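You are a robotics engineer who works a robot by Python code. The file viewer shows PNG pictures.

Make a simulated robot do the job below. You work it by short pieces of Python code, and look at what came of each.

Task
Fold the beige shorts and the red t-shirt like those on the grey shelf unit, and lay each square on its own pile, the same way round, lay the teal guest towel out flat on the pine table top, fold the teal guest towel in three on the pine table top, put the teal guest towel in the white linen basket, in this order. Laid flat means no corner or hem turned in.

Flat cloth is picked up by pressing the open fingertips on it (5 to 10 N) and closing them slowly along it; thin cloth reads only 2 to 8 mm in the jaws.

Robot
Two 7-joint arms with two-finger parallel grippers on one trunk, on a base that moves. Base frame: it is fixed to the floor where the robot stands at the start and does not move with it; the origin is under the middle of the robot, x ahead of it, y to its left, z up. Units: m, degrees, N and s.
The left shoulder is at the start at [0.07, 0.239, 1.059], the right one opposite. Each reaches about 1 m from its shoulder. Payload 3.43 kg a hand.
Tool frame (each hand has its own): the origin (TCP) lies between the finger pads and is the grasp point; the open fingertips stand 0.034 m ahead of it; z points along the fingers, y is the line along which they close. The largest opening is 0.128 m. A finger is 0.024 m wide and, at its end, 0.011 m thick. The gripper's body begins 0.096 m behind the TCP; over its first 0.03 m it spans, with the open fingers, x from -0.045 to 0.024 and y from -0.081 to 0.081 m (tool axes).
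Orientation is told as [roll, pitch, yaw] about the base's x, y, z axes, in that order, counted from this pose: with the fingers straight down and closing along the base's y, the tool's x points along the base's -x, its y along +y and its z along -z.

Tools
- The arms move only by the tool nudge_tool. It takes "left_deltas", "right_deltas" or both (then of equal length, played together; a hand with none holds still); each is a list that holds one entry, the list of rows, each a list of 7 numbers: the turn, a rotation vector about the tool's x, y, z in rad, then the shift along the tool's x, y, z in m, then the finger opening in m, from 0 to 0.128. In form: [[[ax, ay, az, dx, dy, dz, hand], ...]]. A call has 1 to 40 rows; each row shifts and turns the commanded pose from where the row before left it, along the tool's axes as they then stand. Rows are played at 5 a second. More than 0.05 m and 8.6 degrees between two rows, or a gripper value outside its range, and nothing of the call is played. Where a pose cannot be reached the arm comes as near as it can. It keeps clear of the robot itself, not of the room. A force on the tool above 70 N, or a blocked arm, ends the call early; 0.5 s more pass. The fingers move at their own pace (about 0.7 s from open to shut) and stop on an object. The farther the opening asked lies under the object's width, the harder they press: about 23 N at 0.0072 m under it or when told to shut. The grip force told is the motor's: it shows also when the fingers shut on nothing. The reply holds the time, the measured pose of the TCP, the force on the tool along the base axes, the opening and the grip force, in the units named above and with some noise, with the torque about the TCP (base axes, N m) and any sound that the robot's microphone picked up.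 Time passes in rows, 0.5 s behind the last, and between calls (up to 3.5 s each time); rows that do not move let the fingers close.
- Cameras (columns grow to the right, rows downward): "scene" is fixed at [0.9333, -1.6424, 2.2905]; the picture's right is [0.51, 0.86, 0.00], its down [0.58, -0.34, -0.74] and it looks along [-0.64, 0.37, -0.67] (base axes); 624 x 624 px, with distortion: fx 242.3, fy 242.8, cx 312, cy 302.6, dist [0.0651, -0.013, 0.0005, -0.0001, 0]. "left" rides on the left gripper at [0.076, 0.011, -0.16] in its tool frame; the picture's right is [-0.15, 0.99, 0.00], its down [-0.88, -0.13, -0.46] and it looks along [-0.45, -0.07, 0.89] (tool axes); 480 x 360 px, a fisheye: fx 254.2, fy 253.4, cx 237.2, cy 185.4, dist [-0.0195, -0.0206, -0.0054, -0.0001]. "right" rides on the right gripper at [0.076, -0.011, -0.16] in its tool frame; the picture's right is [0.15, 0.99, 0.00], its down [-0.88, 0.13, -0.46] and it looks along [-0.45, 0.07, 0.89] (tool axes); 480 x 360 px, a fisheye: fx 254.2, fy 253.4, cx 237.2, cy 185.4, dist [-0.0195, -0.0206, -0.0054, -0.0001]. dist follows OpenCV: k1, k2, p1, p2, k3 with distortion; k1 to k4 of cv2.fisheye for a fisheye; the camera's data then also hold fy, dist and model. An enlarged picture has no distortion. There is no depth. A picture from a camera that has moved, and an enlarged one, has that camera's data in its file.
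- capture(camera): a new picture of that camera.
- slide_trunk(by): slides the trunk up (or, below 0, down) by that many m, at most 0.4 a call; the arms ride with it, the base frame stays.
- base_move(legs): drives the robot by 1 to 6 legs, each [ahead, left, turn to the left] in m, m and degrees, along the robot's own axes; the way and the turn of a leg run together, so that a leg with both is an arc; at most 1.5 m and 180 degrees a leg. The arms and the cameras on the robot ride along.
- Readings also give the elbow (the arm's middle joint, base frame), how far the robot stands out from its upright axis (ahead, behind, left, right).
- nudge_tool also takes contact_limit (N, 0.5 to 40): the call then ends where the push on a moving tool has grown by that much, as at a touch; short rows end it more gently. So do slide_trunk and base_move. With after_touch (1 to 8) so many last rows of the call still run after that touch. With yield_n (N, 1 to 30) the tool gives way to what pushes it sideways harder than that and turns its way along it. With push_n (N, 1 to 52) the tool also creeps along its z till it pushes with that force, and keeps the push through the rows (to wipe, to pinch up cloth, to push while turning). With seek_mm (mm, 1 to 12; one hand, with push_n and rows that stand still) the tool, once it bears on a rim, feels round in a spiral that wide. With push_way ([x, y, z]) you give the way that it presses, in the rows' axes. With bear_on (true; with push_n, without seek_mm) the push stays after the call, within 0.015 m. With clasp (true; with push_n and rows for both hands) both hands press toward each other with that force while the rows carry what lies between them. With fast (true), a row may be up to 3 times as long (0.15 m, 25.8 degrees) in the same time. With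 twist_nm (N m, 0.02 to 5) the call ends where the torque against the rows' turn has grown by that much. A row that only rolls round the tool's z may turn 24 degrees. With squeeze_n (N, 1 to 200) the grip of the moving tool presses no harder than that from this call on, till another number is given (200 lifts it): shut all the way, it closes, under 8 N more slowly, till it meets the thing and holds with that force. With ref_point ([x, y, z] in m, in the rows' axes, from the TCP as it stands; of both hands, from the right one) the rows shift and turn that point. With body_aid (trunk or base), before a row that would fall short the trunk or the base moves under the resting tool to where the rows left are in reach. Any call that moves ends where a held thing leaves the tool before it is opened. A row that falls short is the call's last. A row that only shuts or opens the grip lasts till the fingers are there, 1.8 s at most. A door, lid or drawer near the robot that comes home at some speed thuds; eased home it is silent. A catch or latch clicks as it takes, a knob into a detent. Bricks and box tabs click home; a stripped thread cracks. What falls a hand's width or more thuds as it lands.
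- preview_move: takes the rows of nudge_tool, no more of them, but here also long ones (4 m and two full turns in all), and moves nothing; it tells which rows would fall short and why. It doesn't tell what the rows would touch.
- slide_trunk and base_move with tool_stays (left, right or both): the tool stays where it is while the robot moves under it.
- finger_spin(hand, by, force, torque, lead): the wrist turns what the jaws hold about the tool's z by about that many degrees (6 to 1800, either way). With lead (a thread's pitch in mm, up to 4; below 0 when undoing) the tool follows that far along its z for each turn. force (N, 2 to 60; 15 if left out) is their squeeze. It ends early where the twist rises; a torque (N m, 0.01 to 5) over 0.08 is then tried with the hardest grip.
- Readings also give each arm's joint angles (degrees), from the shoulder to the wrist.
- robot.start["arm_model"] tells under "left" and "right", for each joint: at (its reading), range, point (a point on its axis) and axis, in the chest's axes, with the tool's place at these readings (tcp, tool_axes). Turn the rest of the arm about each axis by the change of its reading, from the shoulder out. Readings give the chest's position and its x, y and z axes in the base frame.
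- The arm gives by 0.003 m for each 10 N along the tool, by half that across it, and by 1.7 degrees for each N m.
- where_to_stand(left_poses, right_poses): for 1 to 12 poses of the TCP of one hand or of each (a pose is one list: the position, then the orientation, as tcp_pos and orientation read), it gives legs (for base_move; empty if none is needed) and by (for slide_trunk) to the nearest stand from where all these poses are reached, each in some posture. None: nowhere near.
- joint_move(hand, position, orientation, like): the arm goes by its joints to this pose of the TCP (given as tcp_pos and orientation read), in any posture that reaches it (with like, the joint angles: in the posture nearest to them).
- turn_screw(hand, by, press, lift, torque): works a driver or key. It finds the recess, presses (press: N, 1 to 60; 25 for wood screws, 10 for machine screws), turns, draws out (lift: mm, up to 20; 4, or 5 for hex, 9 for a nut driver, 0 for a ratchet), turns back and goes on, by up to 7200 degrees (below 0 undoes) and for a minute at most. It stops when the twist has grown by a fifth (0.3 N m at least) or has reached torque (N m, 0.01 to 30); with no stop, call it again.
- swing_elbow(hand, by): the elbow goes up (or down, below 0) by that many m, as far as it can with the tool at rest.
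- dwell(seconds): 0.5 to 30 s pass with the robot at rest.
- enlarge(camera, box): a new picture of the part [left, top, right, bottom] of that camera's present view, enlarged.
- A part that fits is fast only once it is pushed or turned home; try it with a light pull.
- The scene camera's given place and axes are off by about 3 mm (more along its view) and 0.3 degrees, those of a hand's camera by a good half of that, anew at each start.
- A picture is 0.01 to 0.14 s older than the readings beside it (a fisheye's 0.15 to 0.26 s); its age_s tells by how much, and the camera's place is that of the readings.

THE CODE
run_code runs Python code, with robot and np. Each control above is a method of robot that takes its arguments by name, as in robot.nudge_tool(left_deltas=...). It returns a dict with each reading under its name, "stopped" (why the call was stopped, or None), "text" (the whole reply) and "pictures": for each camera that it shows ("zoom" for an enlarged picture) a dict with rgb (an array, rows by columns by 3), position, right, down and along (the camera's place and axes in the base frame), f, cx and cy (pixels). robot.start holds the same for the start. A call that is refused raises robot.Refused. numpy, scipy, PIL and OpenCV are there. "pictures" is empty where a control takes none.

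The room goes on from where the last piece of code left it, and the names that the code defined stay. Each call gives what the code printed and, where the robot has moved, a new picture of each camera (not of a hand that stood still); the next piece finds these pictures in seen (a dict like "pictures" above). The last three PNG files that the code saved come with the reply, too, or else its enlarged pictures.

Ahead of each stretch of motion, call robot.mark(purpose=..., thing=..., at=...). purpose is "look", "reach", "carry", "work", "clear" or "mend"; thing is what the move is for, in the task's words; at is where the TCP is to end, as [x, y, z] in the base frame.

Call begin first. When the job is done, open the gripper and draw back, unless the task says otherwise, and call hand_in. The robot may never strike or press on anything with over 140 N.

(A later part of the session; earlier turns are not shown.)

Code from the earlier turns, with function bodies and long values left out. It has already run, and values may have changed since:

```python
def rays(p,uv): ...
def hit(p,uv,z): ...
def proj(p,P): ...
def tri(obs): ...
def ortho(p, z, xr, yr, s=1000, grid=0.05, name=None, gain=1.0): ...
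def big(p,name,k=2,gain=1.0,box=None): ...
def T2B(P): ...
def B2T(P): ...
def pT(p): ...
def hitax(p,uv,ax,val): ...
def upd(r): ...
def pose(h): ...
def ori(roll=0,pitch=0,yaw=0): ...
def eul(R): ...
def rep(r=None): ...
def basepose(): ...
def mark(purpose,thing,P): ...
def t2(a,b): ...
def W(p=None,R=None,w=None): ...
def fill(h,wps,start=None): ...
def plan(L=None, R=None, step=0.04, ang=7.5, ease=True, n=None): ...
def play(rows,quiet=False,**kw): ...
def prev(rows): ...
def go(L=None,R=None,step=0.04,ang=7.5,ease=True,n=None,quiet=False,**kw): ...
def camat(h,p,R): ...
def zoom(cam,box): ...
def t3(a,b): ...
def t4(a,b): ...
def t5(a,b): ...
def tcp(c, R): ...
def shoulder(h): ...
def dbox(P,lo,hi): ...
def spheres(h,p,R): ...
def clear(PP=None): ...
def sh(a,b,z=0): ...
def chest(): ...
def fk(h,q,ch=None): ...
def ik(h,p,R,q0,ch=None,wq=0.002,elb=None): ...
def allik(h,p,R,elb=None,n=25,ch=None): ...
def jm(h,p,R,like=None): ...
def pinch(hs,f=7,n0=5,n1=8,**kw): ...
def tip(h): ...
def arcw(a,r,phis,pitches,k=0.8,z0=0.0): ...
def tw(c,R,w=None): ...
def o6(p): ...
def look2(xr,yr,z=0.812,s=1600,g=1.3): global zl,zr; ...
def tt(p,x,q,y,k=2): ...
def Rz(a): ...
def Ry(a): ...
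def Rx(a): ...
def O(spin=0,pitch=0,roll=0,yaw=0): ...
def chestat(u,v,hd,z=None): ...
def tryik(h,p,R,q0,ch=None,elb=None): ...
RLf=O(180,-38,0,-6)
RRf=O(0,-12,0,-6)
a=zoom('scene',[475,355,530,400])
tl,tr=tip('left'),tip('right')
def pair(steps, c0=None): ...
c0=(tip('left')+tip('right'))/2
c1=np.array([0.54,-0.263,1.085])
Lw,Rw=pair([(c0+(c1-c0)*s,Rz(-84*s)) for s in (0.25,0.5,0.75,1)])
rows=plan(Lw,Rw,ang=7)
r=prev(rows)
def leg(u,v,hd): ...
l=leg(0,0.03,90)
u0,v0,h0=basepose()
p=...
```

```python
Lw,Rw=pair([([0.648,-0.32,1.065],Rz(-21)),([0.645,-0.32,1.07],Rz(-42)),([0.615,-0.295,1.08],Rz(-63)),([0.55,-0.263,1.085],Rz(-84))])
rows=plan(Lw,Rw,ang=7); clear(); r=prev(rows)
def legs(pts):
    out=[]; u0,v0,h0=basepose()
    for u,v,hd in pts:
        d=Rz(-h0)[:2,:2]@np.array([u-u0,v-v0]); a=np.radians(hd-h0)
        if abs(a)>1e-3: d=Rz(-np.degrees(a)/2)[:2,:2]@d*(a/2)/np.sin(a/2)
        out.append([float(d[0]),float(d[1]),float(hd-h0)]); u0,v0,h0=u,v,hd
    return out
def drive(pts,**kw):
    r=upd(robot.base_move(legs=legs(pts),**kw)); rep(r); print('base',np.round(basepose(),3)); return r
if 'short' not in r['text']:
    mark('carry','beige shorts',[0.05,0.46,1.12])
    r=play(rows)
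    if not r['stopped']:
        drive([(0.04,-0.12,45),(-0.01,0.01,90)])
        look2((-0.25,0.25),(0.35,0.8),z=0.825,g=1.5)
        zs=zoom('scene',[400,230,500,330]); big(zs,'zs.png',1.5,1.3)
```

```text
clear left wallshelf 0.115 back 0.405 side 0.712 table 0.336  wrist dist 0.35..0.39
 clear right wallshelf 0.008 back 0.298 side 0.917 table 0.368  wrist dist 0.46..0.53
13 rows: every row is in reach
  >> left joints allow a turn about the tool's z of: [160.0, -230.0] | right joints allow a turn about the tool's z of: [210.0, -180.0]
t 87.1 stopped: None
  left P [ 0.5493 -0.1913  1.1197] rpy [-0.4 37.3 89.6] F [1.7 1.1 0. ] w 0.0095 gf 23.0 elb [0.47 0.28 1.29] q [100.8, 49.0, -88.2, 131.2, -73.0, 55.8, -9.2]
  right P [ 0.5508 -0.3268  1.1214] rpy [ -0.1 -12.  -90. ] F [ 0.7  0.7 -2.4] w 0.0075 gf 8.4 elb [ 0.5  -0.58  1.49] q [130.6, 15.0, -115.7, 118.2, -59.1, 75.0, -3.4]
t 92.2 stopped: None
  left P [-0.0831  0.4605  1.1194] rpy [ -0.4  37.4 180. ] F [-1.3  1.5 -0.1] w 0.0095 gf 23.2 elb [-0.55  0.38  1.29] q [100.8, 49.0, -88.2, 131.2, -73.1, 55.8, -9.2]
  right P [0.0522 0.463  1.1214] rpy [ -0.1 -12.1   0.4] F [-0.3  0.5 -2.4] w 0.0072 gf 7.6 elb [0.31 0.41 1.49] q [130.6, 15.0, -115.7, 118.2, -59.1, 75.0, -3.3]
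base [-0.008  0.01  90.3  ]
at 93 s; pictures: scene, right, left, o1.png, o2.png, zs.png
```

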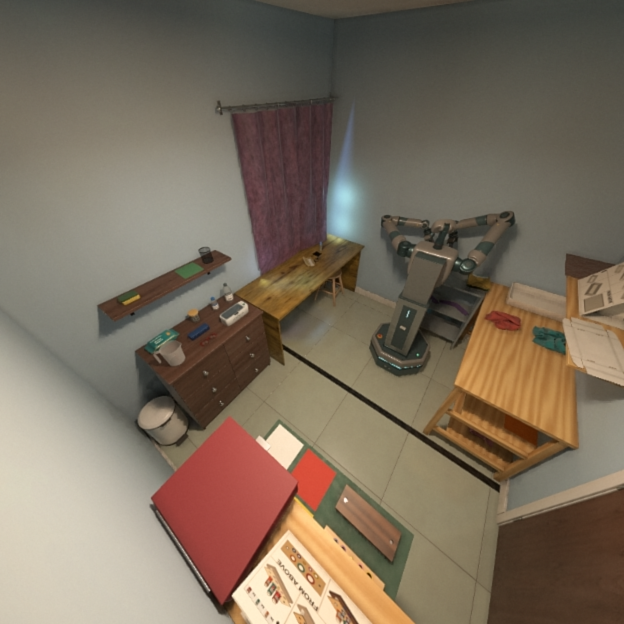

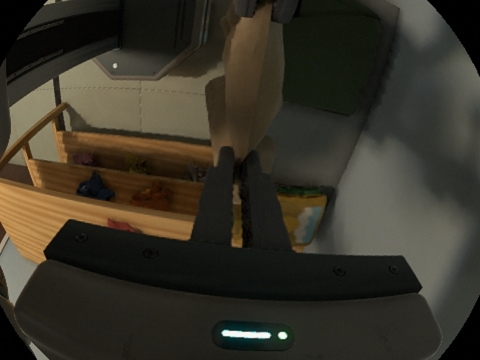

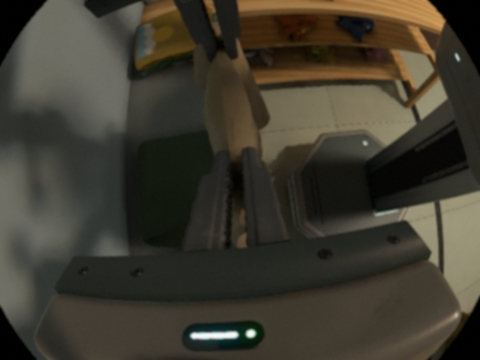

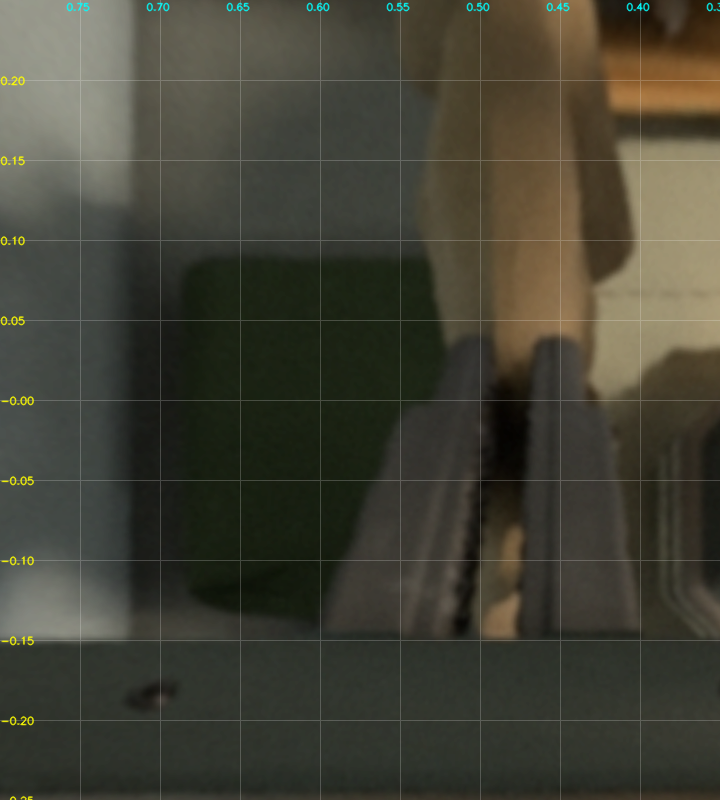

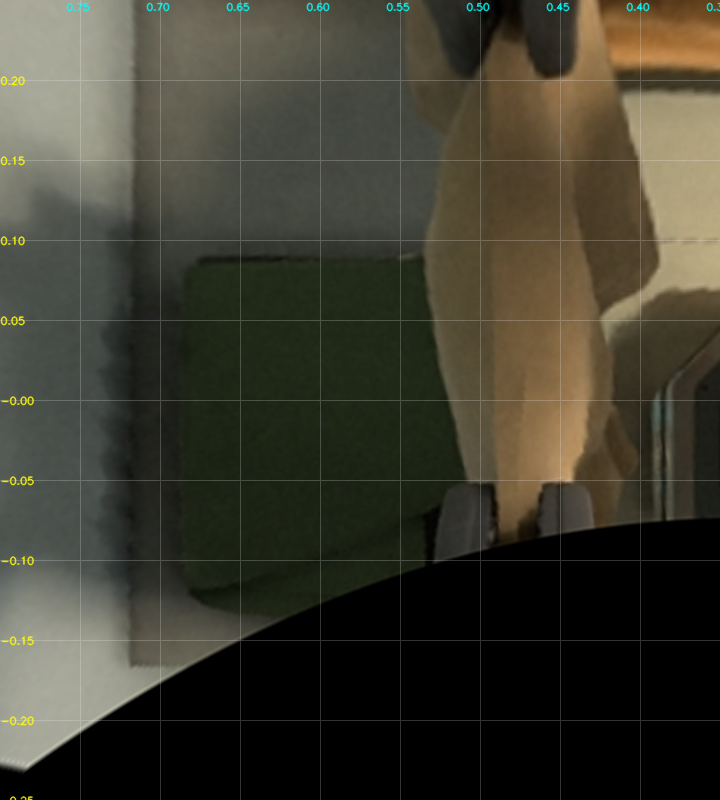

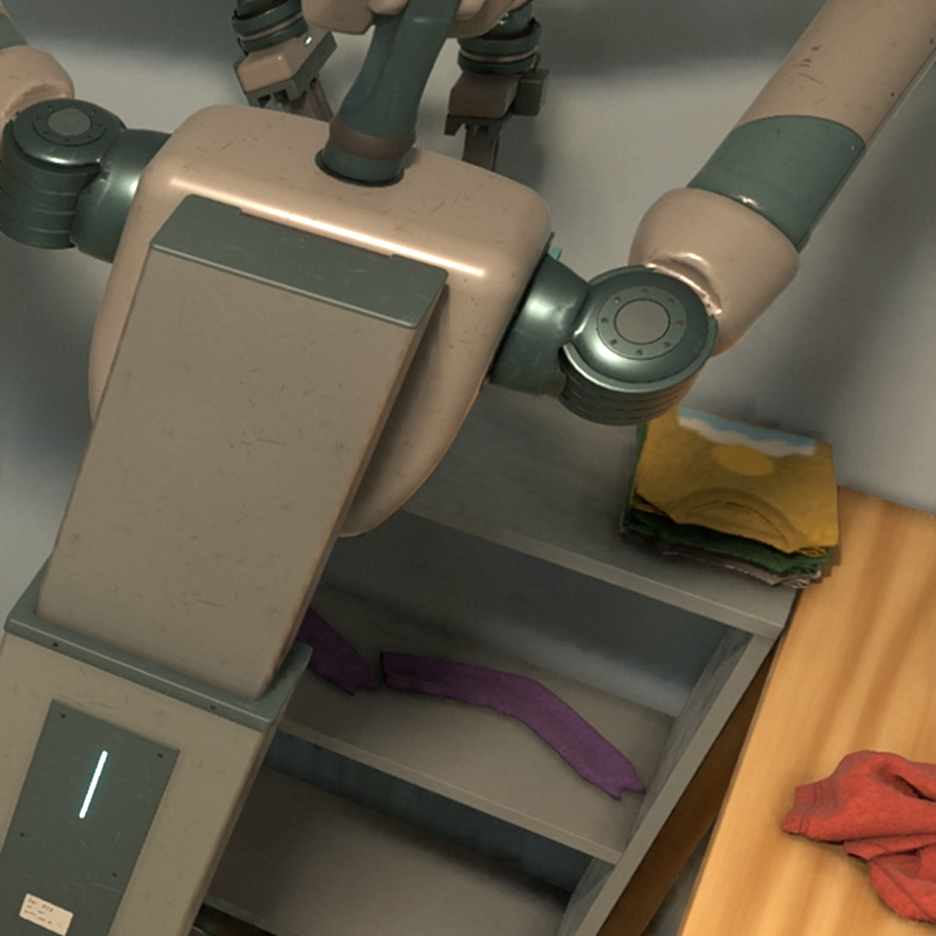

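```python
c0=(tip('left')+tip('right'))/2; print(c0,tip('left'),tip('right'))
uc=c0[0]-0.002
Lw,Rw=pair([([uc,0.468,1.03],Rx(-10)),([uc,0.482,0.99],Rx(-15)),([uc,0.508,0.963],Rx(-15)),([uc,0.555,0.935],Rx(-12))])
rows=plan(Lw,Rw,step=0.015,ang=5); clear(); r=prev(rows)
if 'short' not in r['text']:
    mark('carry','beige shorts',[0.05,0.65,0.885])
    r=play(rows)
    a=zoom('right',[120,0,360,200]); big(a,'a.png',2,2.0)
    b=zoom('left',[110,30,350,260]); big(b,'b.png',2,2.0)
```

```text
[-0.0122  0.4618  1.0854] [-0.072   0.4607  1.0851] [0.0476 0.4629 1.0856]
 clear left wallshelf 0.818 back 1.148 side 0.058 table 0.627  wrist dist 0.39..0.52
 clear right wallshelf 0.636 back 0.874 side 0.049 table 0.462  wrist dist 0.46..0.58
14 rows: every row is in reach
  >> left joints allow a turn about the tool's z of: [140.0, -250.0] | right joints allow a turn about the tool's z of: [210.0, -150.0]
t 96.8 stopped: None
  left P [-0.0847  0.5606  0.9684] rpy [  14.6   36.4 -170.8] F [-1.9  1.   1.5] w 0.0096 gf 23.1 elb [-0.51  0.42  1.19] q [83.6, 41.9, -92.4, 105.7, -67.5, 57.0, -31.8]
  right P [0.051  0.5637 0.97  ] rpy [-12.3 -11.7   2.9] F [-0.2 -0.6 -1.3] w 0.0072 gf 6.9 elb [0.28 0.49 1.35] q [109.5, 10.8, -123.3, 94.4, -62.8, 75.9, -21.3]
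at 97 s; pictures: scene, right, left, a.png, b.png
```

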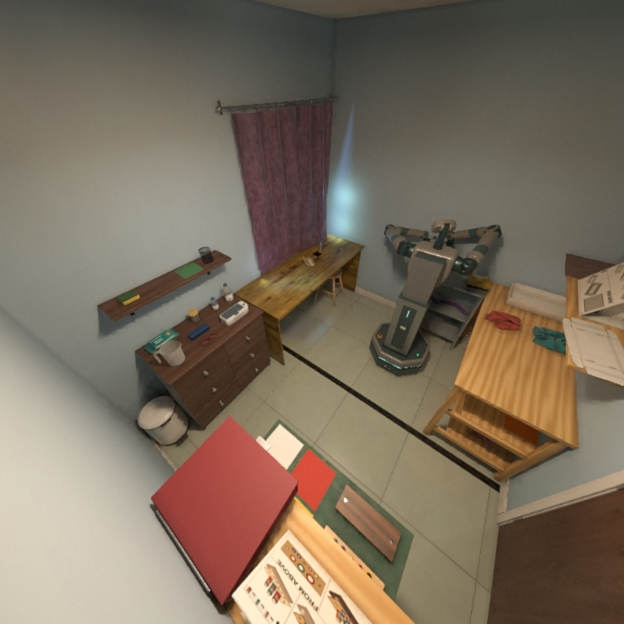

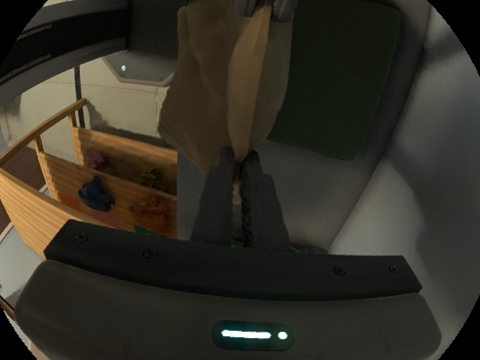

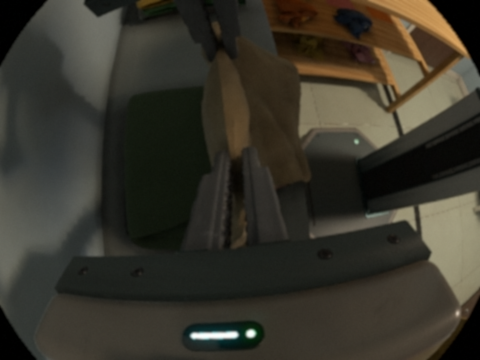

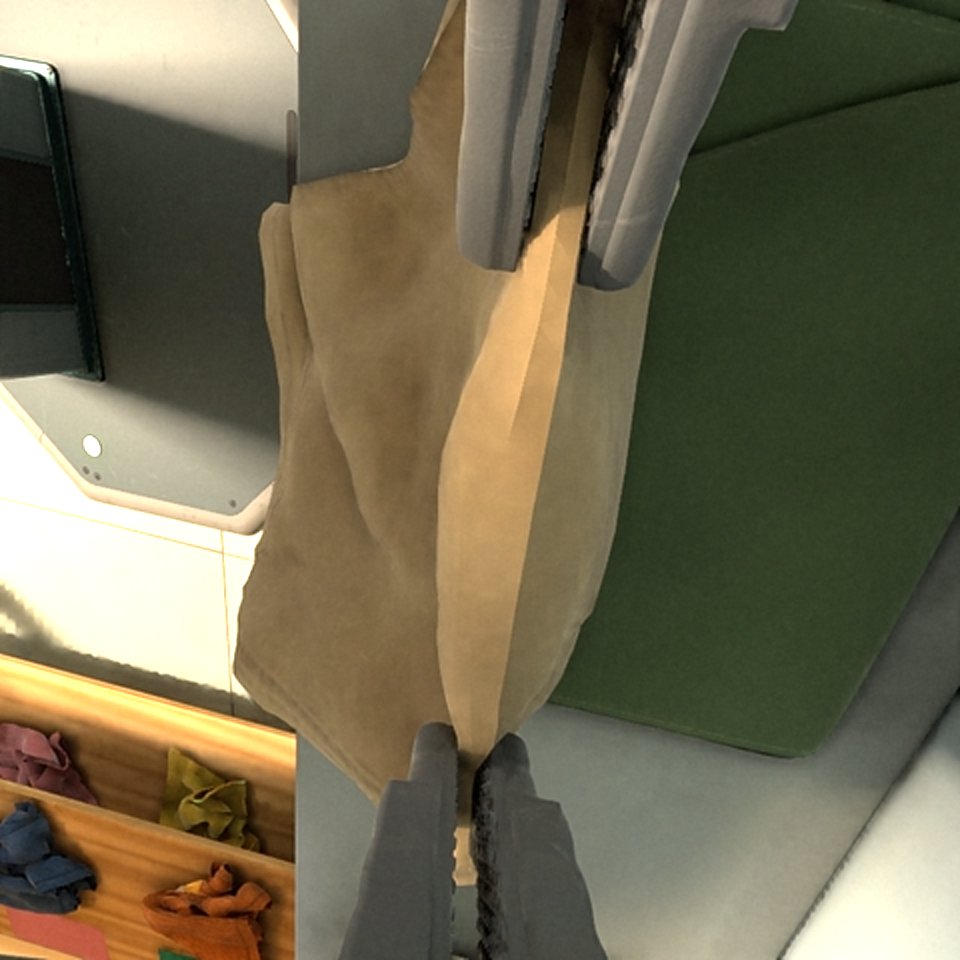

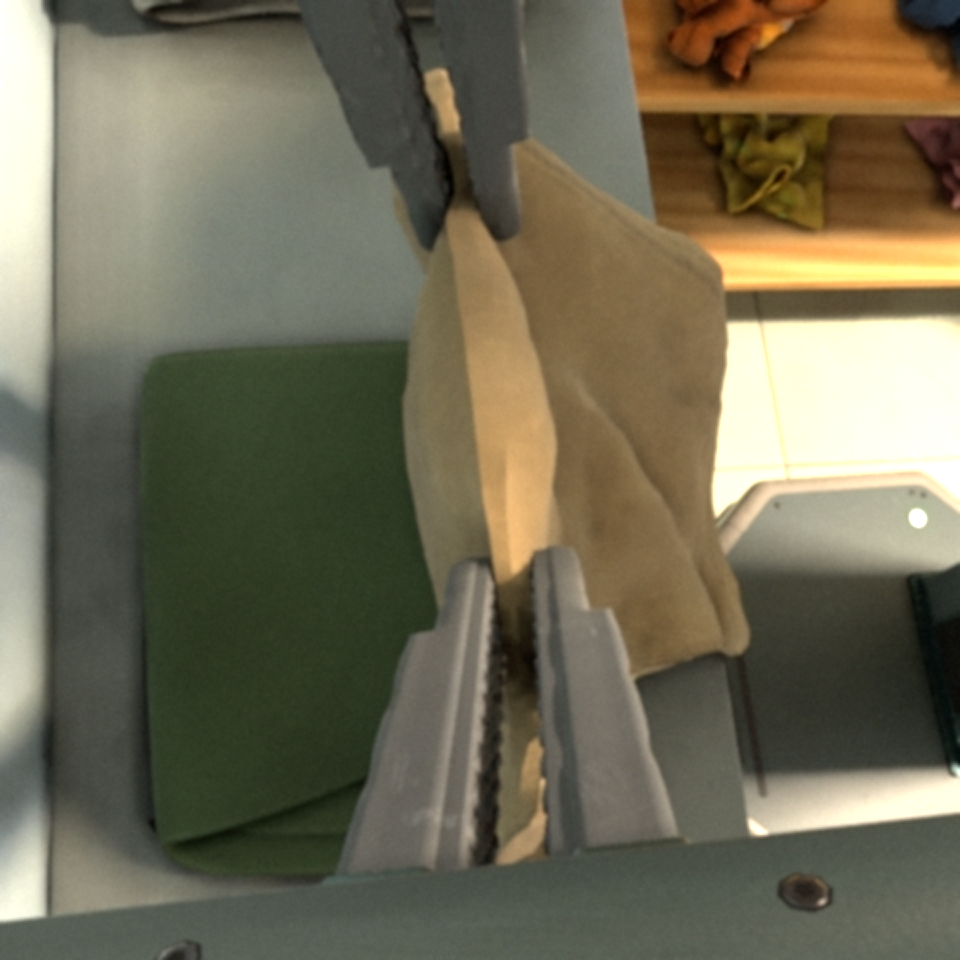

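```python
Lw,Rw=pair([([uc,0.605,0.908],Rx(6)),([uc,0.645,0.875],Rx(16)),([uc,0.664,0.848],Rx(22))])
rows=plan(Lw,Rw,step=0.015,ang=5); clear(); r=prev(rows)
if 'short' not in r['text']:
    r=play(rows)
    look2((-0.25,0.25),(0.35,0.8),z=0.835,g=1.8)
    b=zoom('left',[140,30,380,260]); big(b,'b.png',2,1.6)
```

```text
clear left wallshelf 0.849 back 1.149 side -0.005 table 0.600  wrist dist 0.52..0.56
 clear right wallshelf 0.630 back 0.903 side -0.003 table 0.422  wrist dist 0.57..0.60
10 rows: every row is in reach
  >> left joints allow a turn about the tool's z of: [130.0, -280.0] | right joints allow a turn about the tool's z of: [180.0, -160.0]
t 99.4 stopped: None
  left P [-0.0844  0.6558  0.8816] rpy [-13.2  36.8 172.2] F [-0.9  1.2  0.5] w 0.0081 gf 22.7 elb [-0.49  0.42  1.14] q [76.7, 38.6, -94.9, 96.7, -86.4, 41.8, -42.4]
  right P [0.0502 0.6581 0.8839] rpy [ 10.1 -12.1  -1.7] F [-0.  -0.9 -0.6] w 0.0074 gf 7.8 elb [0.27 0.51 1.29] q [101.0, 9.1, -125.4, 90.3, -91.3, 66.9, -8.3]
at 99 s; pictures: scene, right, left, o1.png, o2.png, b.png
```

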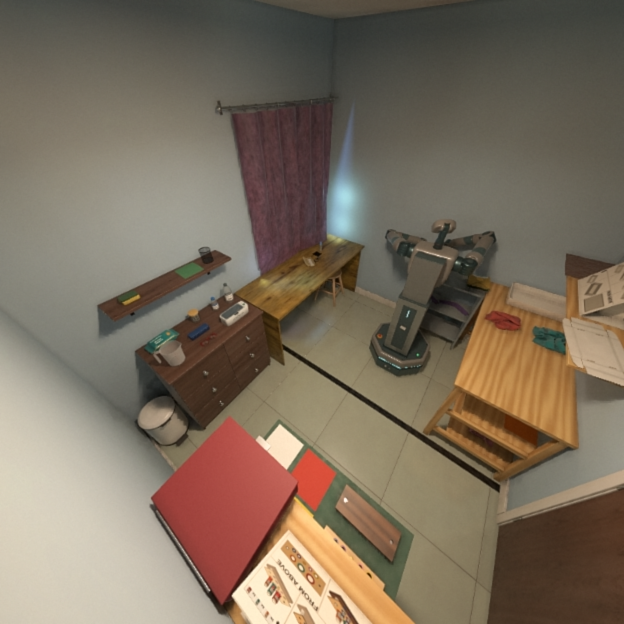

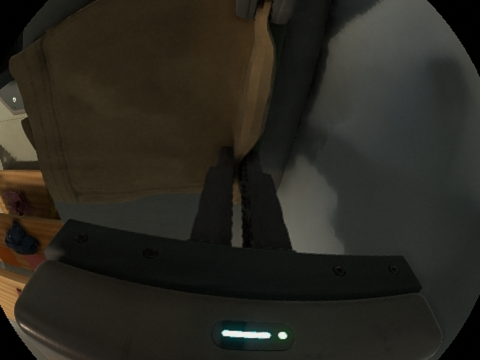

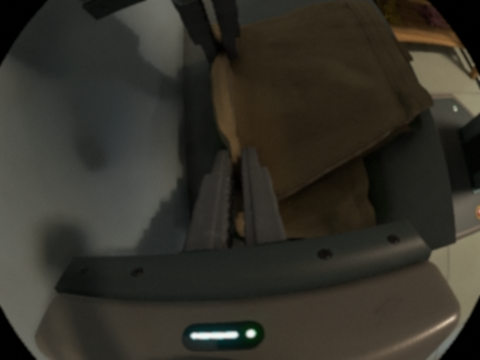

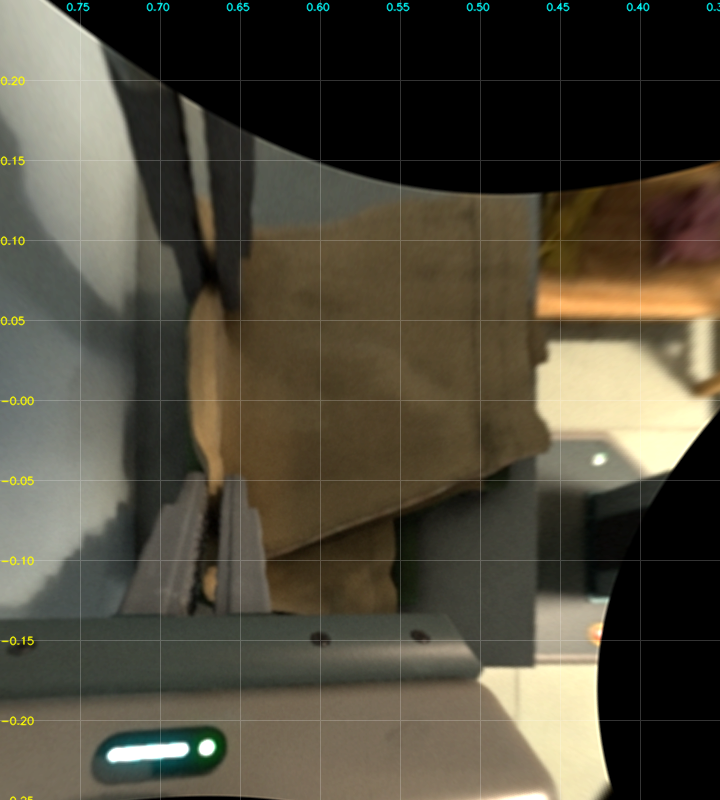

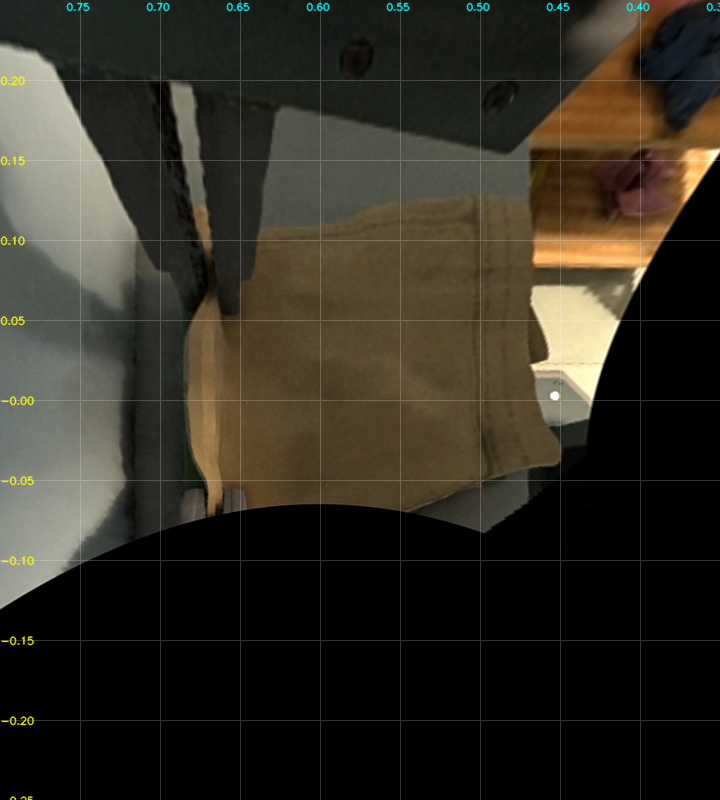

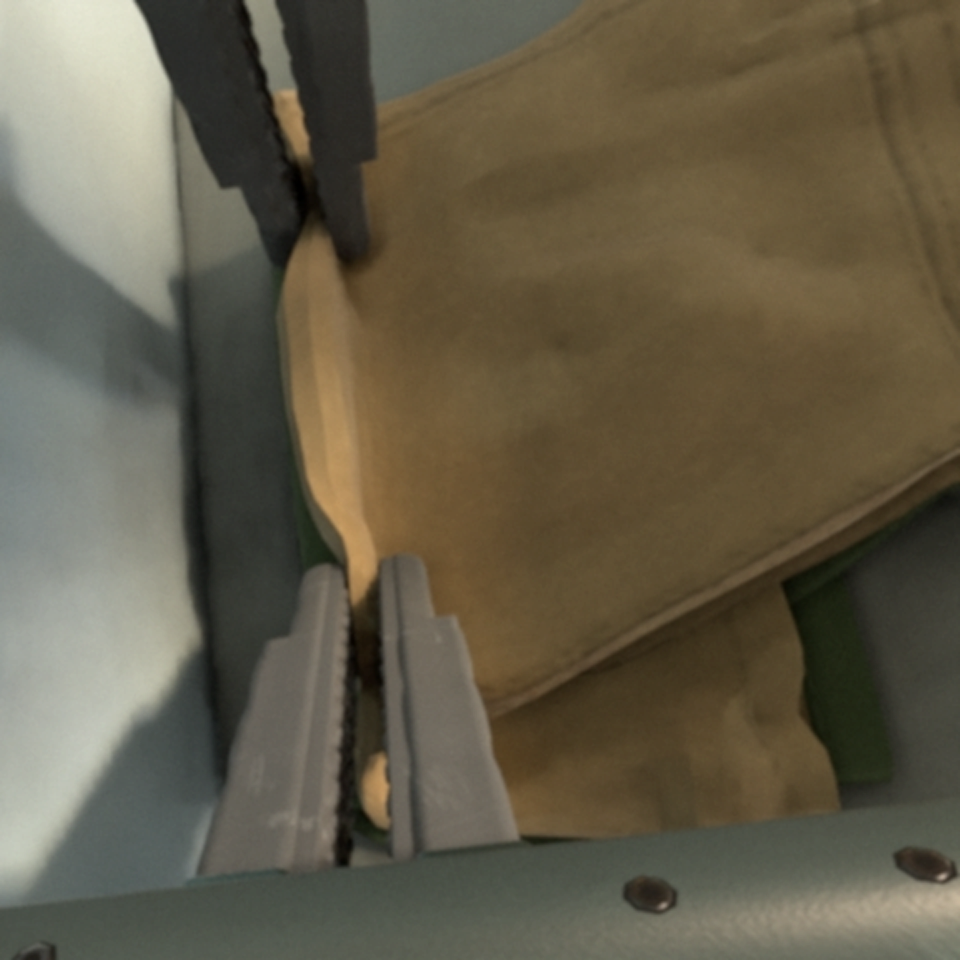

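```python
c0=(tip('left')+tip('right'))/2
Lw,Rw=pair([(c0+[-0.010,0.0,0.001],Rx(1))])
rows=plan(Lw,Rw,step=0.005)
for h in rows: rows[h]+=[[0,0,0,0,0,0,w] for w in (0.018,0.03,0.042,0.042)]
play(rows,quiet=True)
c0=(tip('left')+tip('right'))/2
Lw,Rw=pair([(c0+[0,0.003,0.03],Rx(3)),(c0+[0,-0.02,0.07],Rx(0)),(c0+[0,-0.08,0.14],Rx(-10))])
rows=plan(Lw,Rw,step=0.025); clear(); r=prev(rows)
mark('clear','beige shorts',Rw[-1][0])
play(rows)
look2((-0.25,0.25),(0.35,0.8),z=0.84,g=1.8)
b=zoom('left',[110,40,360,260]); big(b,'b.png',2,1.8)
```

```text
>> left joints allow a turn about the tool's z of: [120.0, -280.0] | right joints allow a turn about the tool's z of: [180.0, -160.0]
 clear left wallshelf 0.845 back 1.160 side -0.003 table 0.610  wrist dist 0.50..0.56
 clear right wallshelf 0.640 back 0.902 side -0.001 table 0.431  wrist dist 0.55..0.59
8 rows: every row is in reach
  >> left joints allow a turn about the tool's z of: [140.0, -250.0] | right joints allow a turn about the tool's z of: [200.0, -160.0]
t 117.6 stopped: None
  left P [-0.0941  0.5814  1.0225] rpy [ -1.8  37.5 179.2] F [-1.6  2.   0.7] w 0.0421 gf 0.1 elb [-0.53  0.4   1.22] q [88.7, 44.8, -90.8, 111.1, -75.4, 54.4, -29.8]
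  right P [0.0408 0.5833 1.0245] rpy [  1.1 -12.1   0.2] F [-0.7  0.4 -1.5] w 0.0423 gf 0.2 elb [0.29 0.48 1.38] q [112.9, 12.8, -116.5, 100.1, -73.8, 78.3, -10.9]
at 118 s; pictures: scene, right, left, o1.png, o2.png, b.png
```

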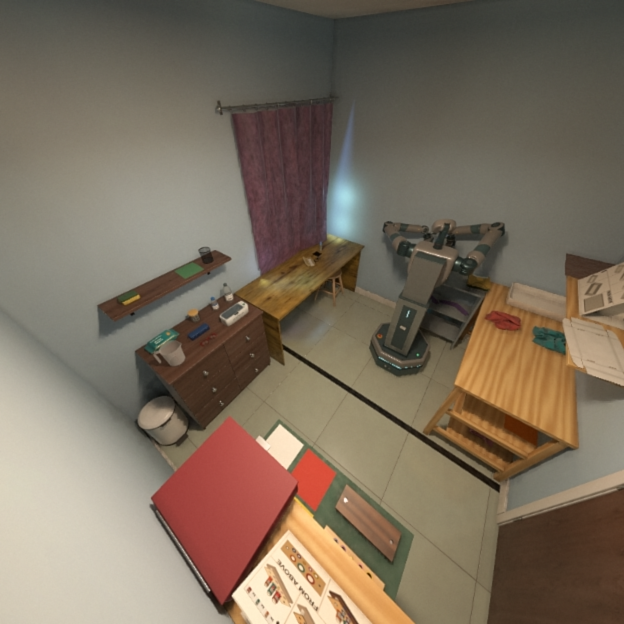

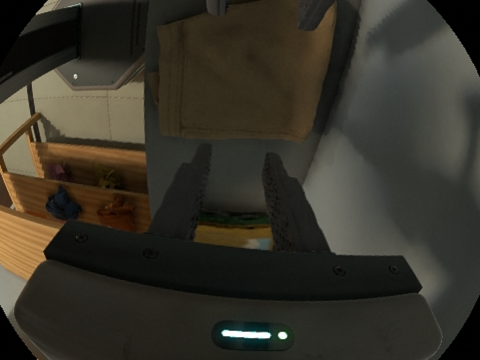

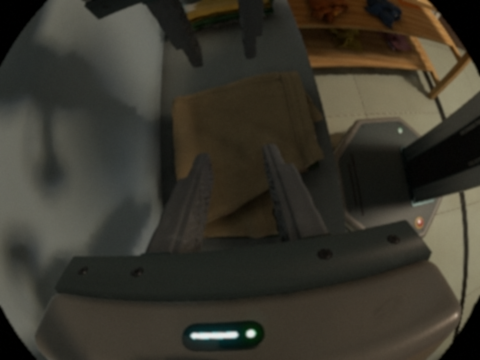

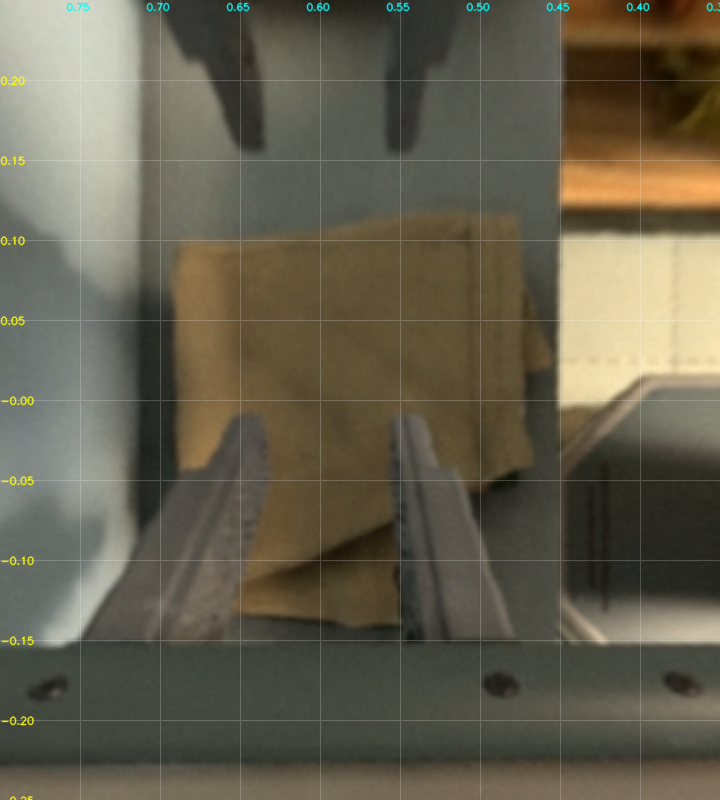

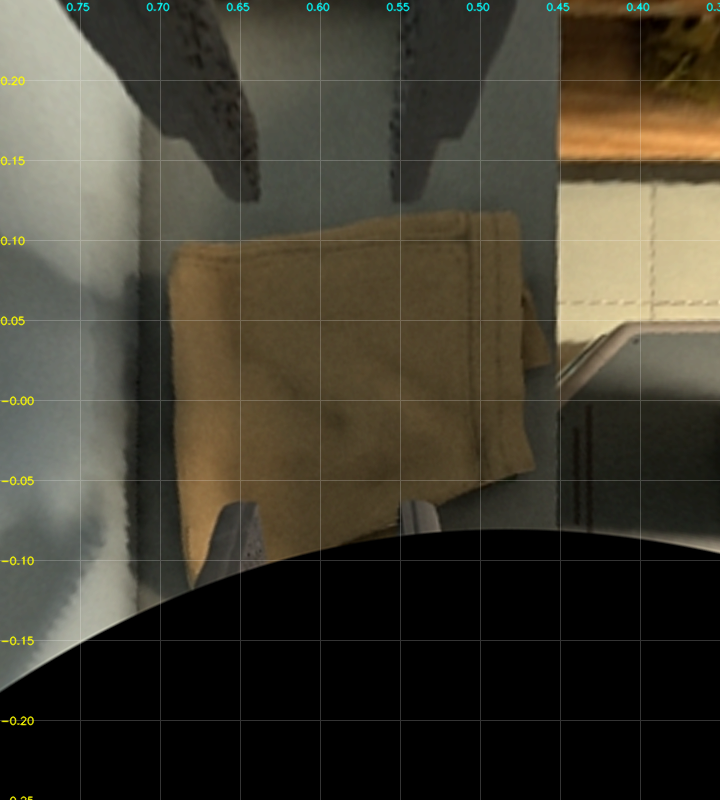

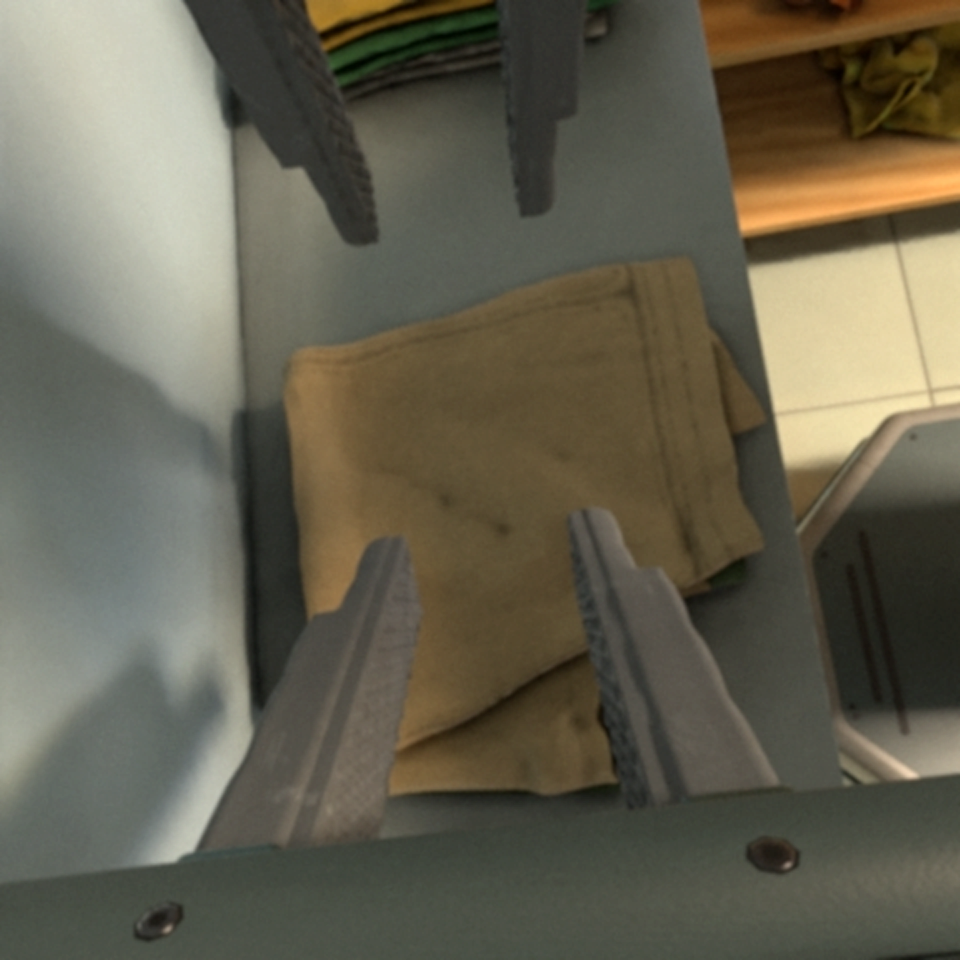

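```python
a=zoom('right',[130,0,250,145]); big(a,'a.png',2,2.2)
b=zoom('left',[265,70,355,190]); big(b,'b.png',2,2.0)
```

```text
at 118 s; pictures: a.png, b.png
```

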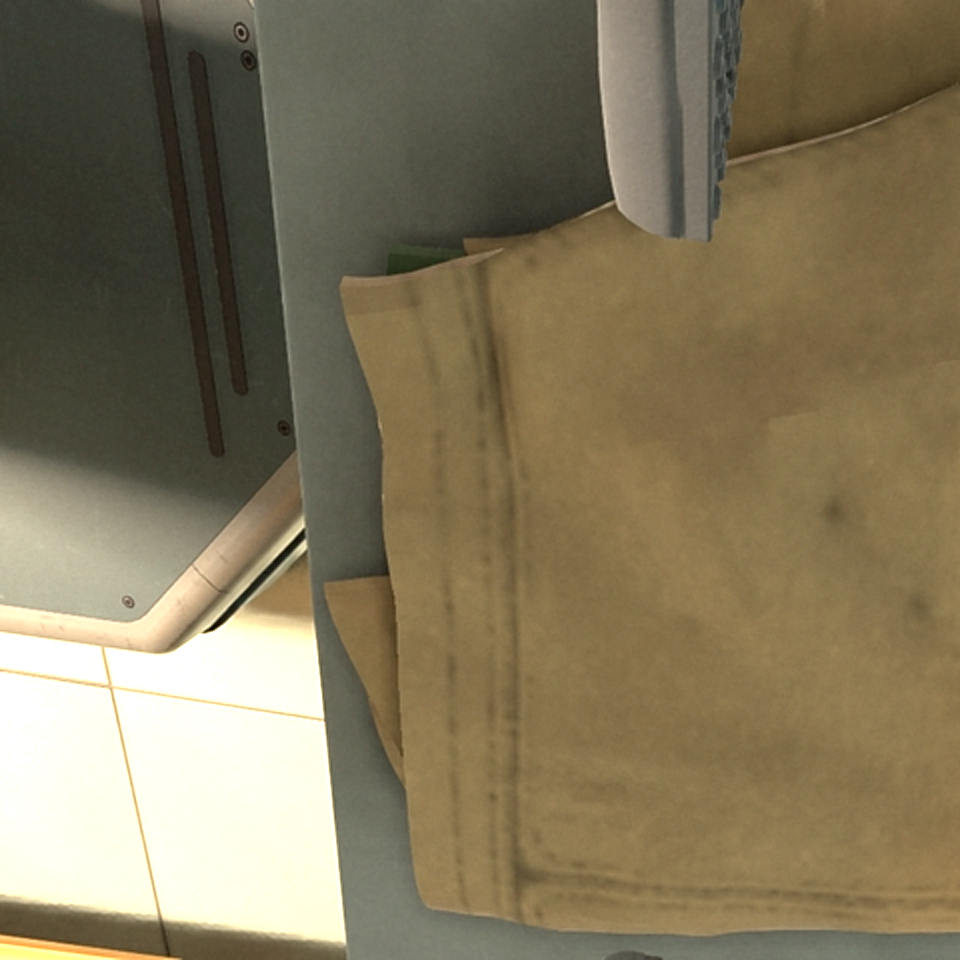

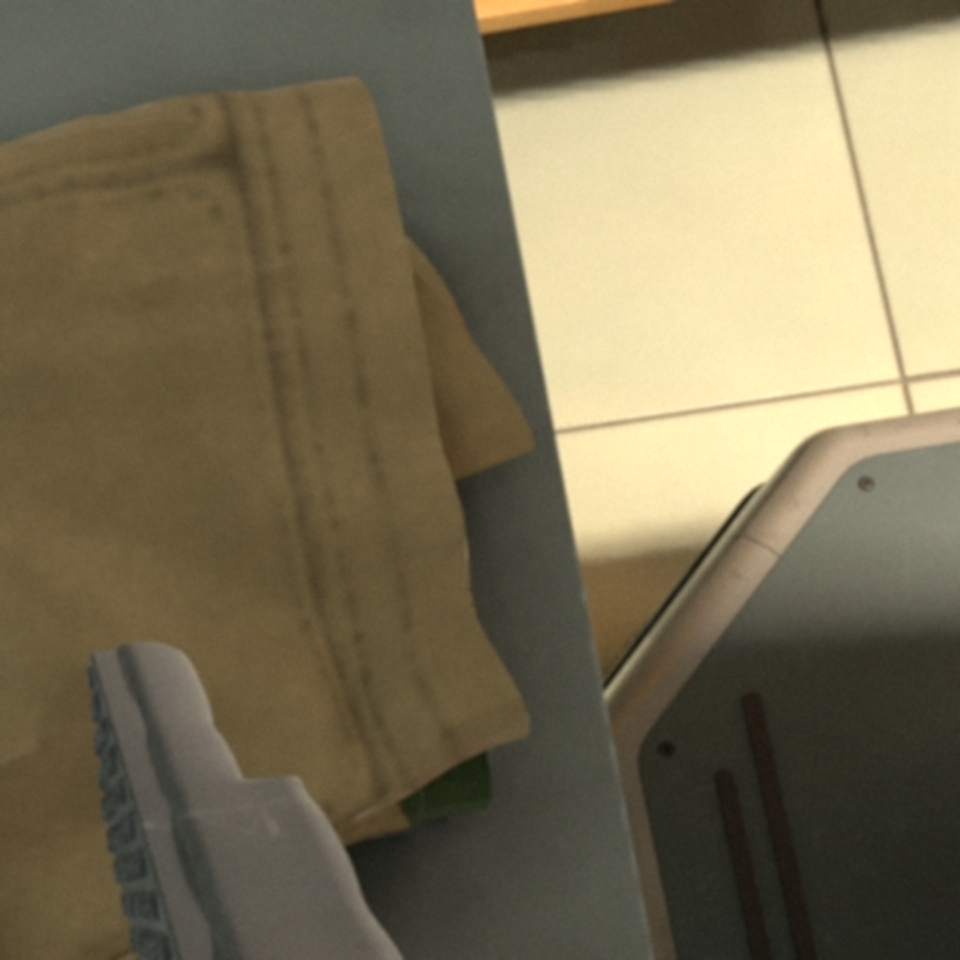

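```python
def rel(p):
    u,v,hd=basepose(); return np.array([u,v,0])+Rz(hd)@np.array(p,float)
hd=basepose()[2]
Lw=[W(rel([0.50,0.17,1.06]),Rz(hd)@O(45,-12,-15),0.08),W(rel([0.52,0.30,1.06]),Rz(hd)@O(0,-15,-5),0.09)]
Rw=[W(rel([0.52,-0.05,1.06]),Rz(hd)@O(-45,-8,0),0.08),W(rel([0.52,-0.02,1.06]),Rz(hd)@O(0,-15,10),0.09)]
rows=plan(Lw,Rw,ang=8.3); clear(); r=prev(rows)
if 'short' not in r['text']:
    mark('reach','red t-shirt',[0.60,0.22,1.06])
    play(rows)
    drive([(0.02,-0.07,50),(0.08,-0.08,0)])
    zs=zoom('scene',[410,252,460,302]); big(zs,'zs.png',1.5,1.5)
    look2((0.42,0.85),(0.0,0.45),z=0.83,s=2000,g=1.3)
```

```text
clear left wallshelf 0.844 back 1.159 side 0.056 table 0.661  wrist dist 0.38..0.50
 clear right wallshelf 0.638 back 0.869 side 0.054 table 0.477  wrist dist 0.43..0.55
14 rows: every row is in reach
  >> left joints allow a turn about the tool's z of: [50.0, -280.0] | right joints allow a turn about the tool's z of: [250.0, -90.0]
t 121.0 stopped: None
  left P [-0.3111  0.5292  1.0607] rpy [ -5.1 -14.6  91.7] F [ 0.6  0.4 -0.7] w 0.0901 gf 0.0 elb [-0.62  0.29  1.28] q [106.3, 63.2, -98.7, 128.6, -92.1, 79.6, -113.6]
  right P [0.0081 0.5315 1.0597] rpy [ 10.3 -14.6  87.4] F [0.8 0.4 0.2] w 0.0903 gf 0.0 elb [0.38 0.46 1.38] q [113.0, 24.3, -106.7, 123.2, -93.1, 65.4, -78.4]
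t 125.9 stopped: None
  left P [0.6019 0.2114 1.0614] rpy [ -5.  -14.6   0.8] F [ 0.6 -0.2 -0.8] w 0.0901 gf 0.0 elb [0.37 0.52 1.28] q [106.4, 63.1, -98.6, 128.6, -92.1, 79.7, -113.3]
  right P [ 0.5984 -0.1074  1.0599] rpy [ 10.3 -14.6  -3.7] F [0.4 0.  0.3] w 0.0903 gf 0.0 elb [ 0.52 -0.47  1.38] q [113.0, 24.3, -106.7, 123.3, -93.0, 65.4, -78.3]
base [ 0.076 -0.082 -0.5  ]
at 126 s; pictures: scene, right, left, zs.png, o1.png, o2.png
```

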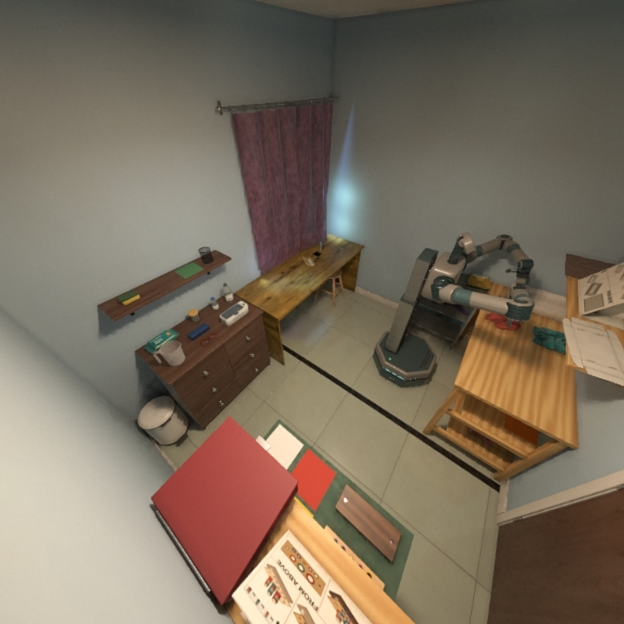

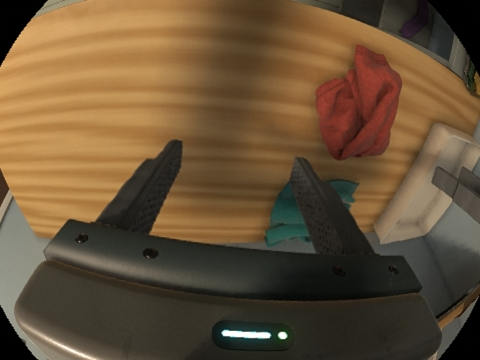

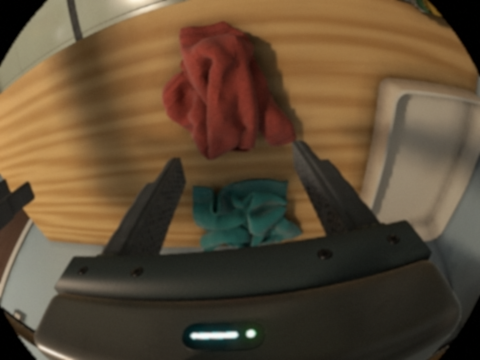

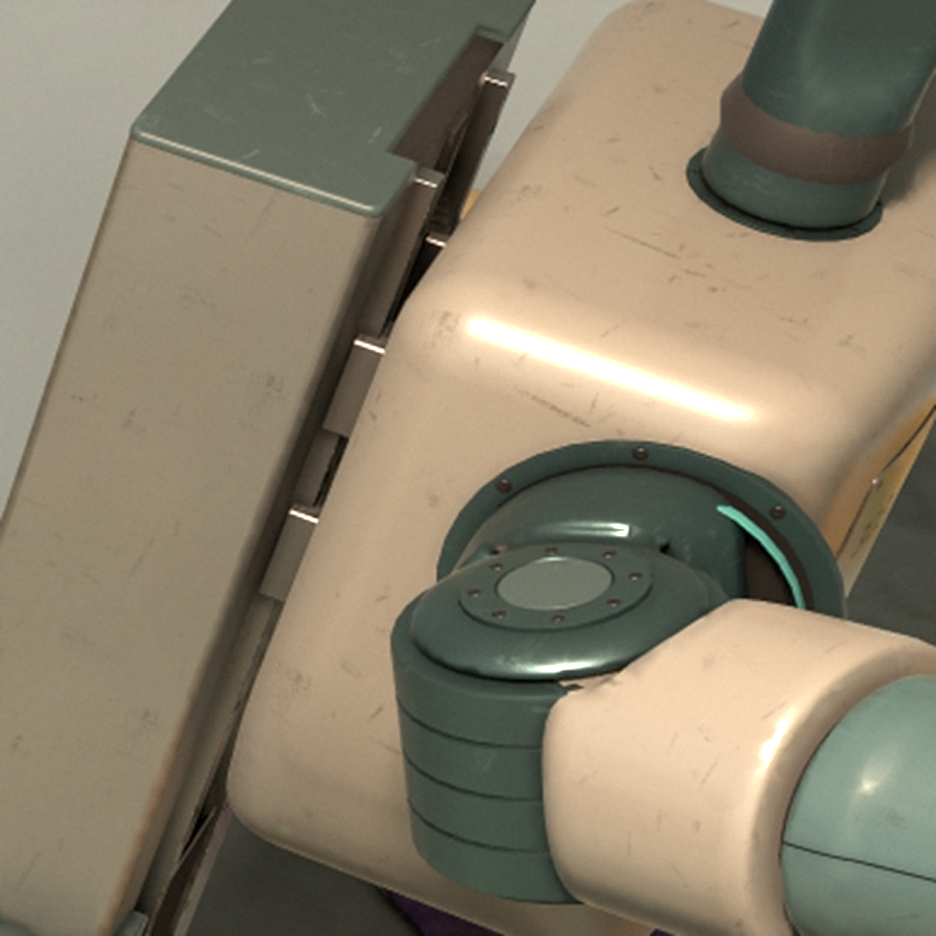

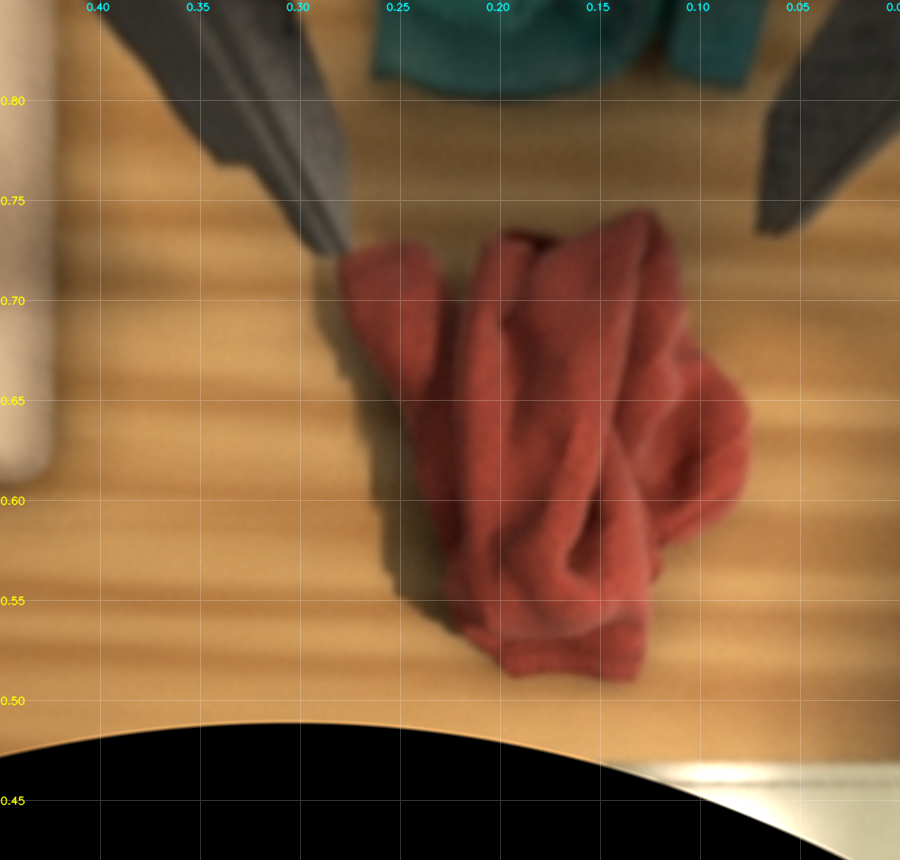

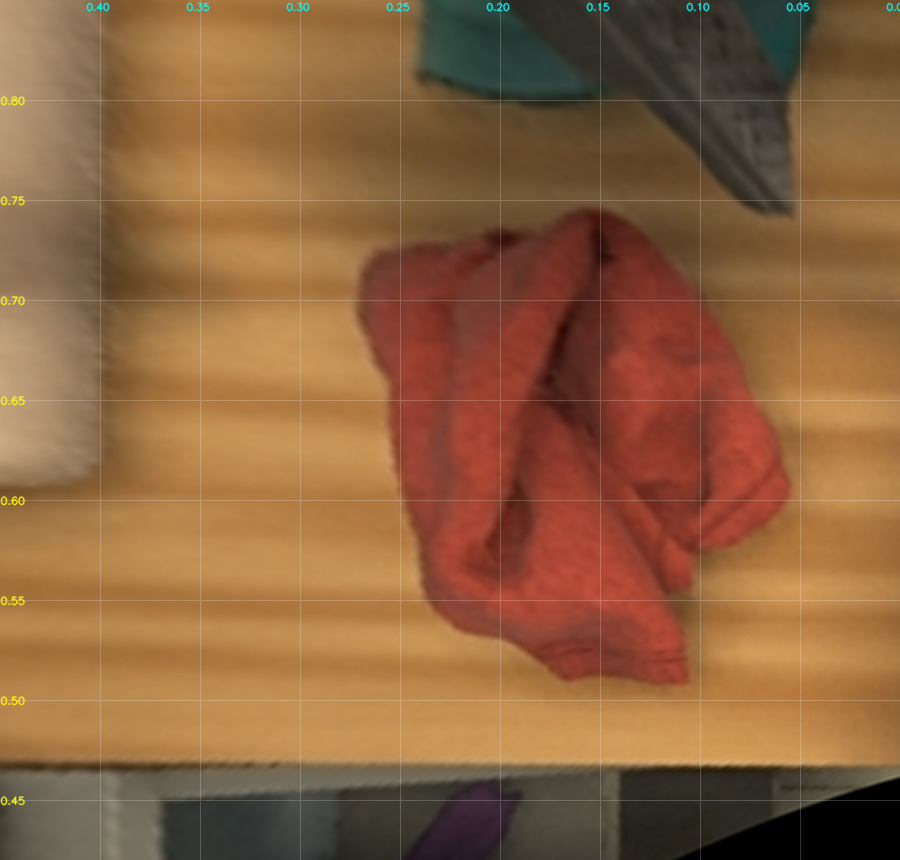

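```python
a=zoom('right',[295,35,425,170]); big(a,'a.png',2.3,1.5)
b=zoom('left',[155,15,305,165]); big(b,'b.png',2.3,1.5)
c=zoom('scene',[482,300,526,340]); big(c,'c.png',1.6,1.4)
```

```text
at 126 s; pictures: a.png, b.png, c.png
```

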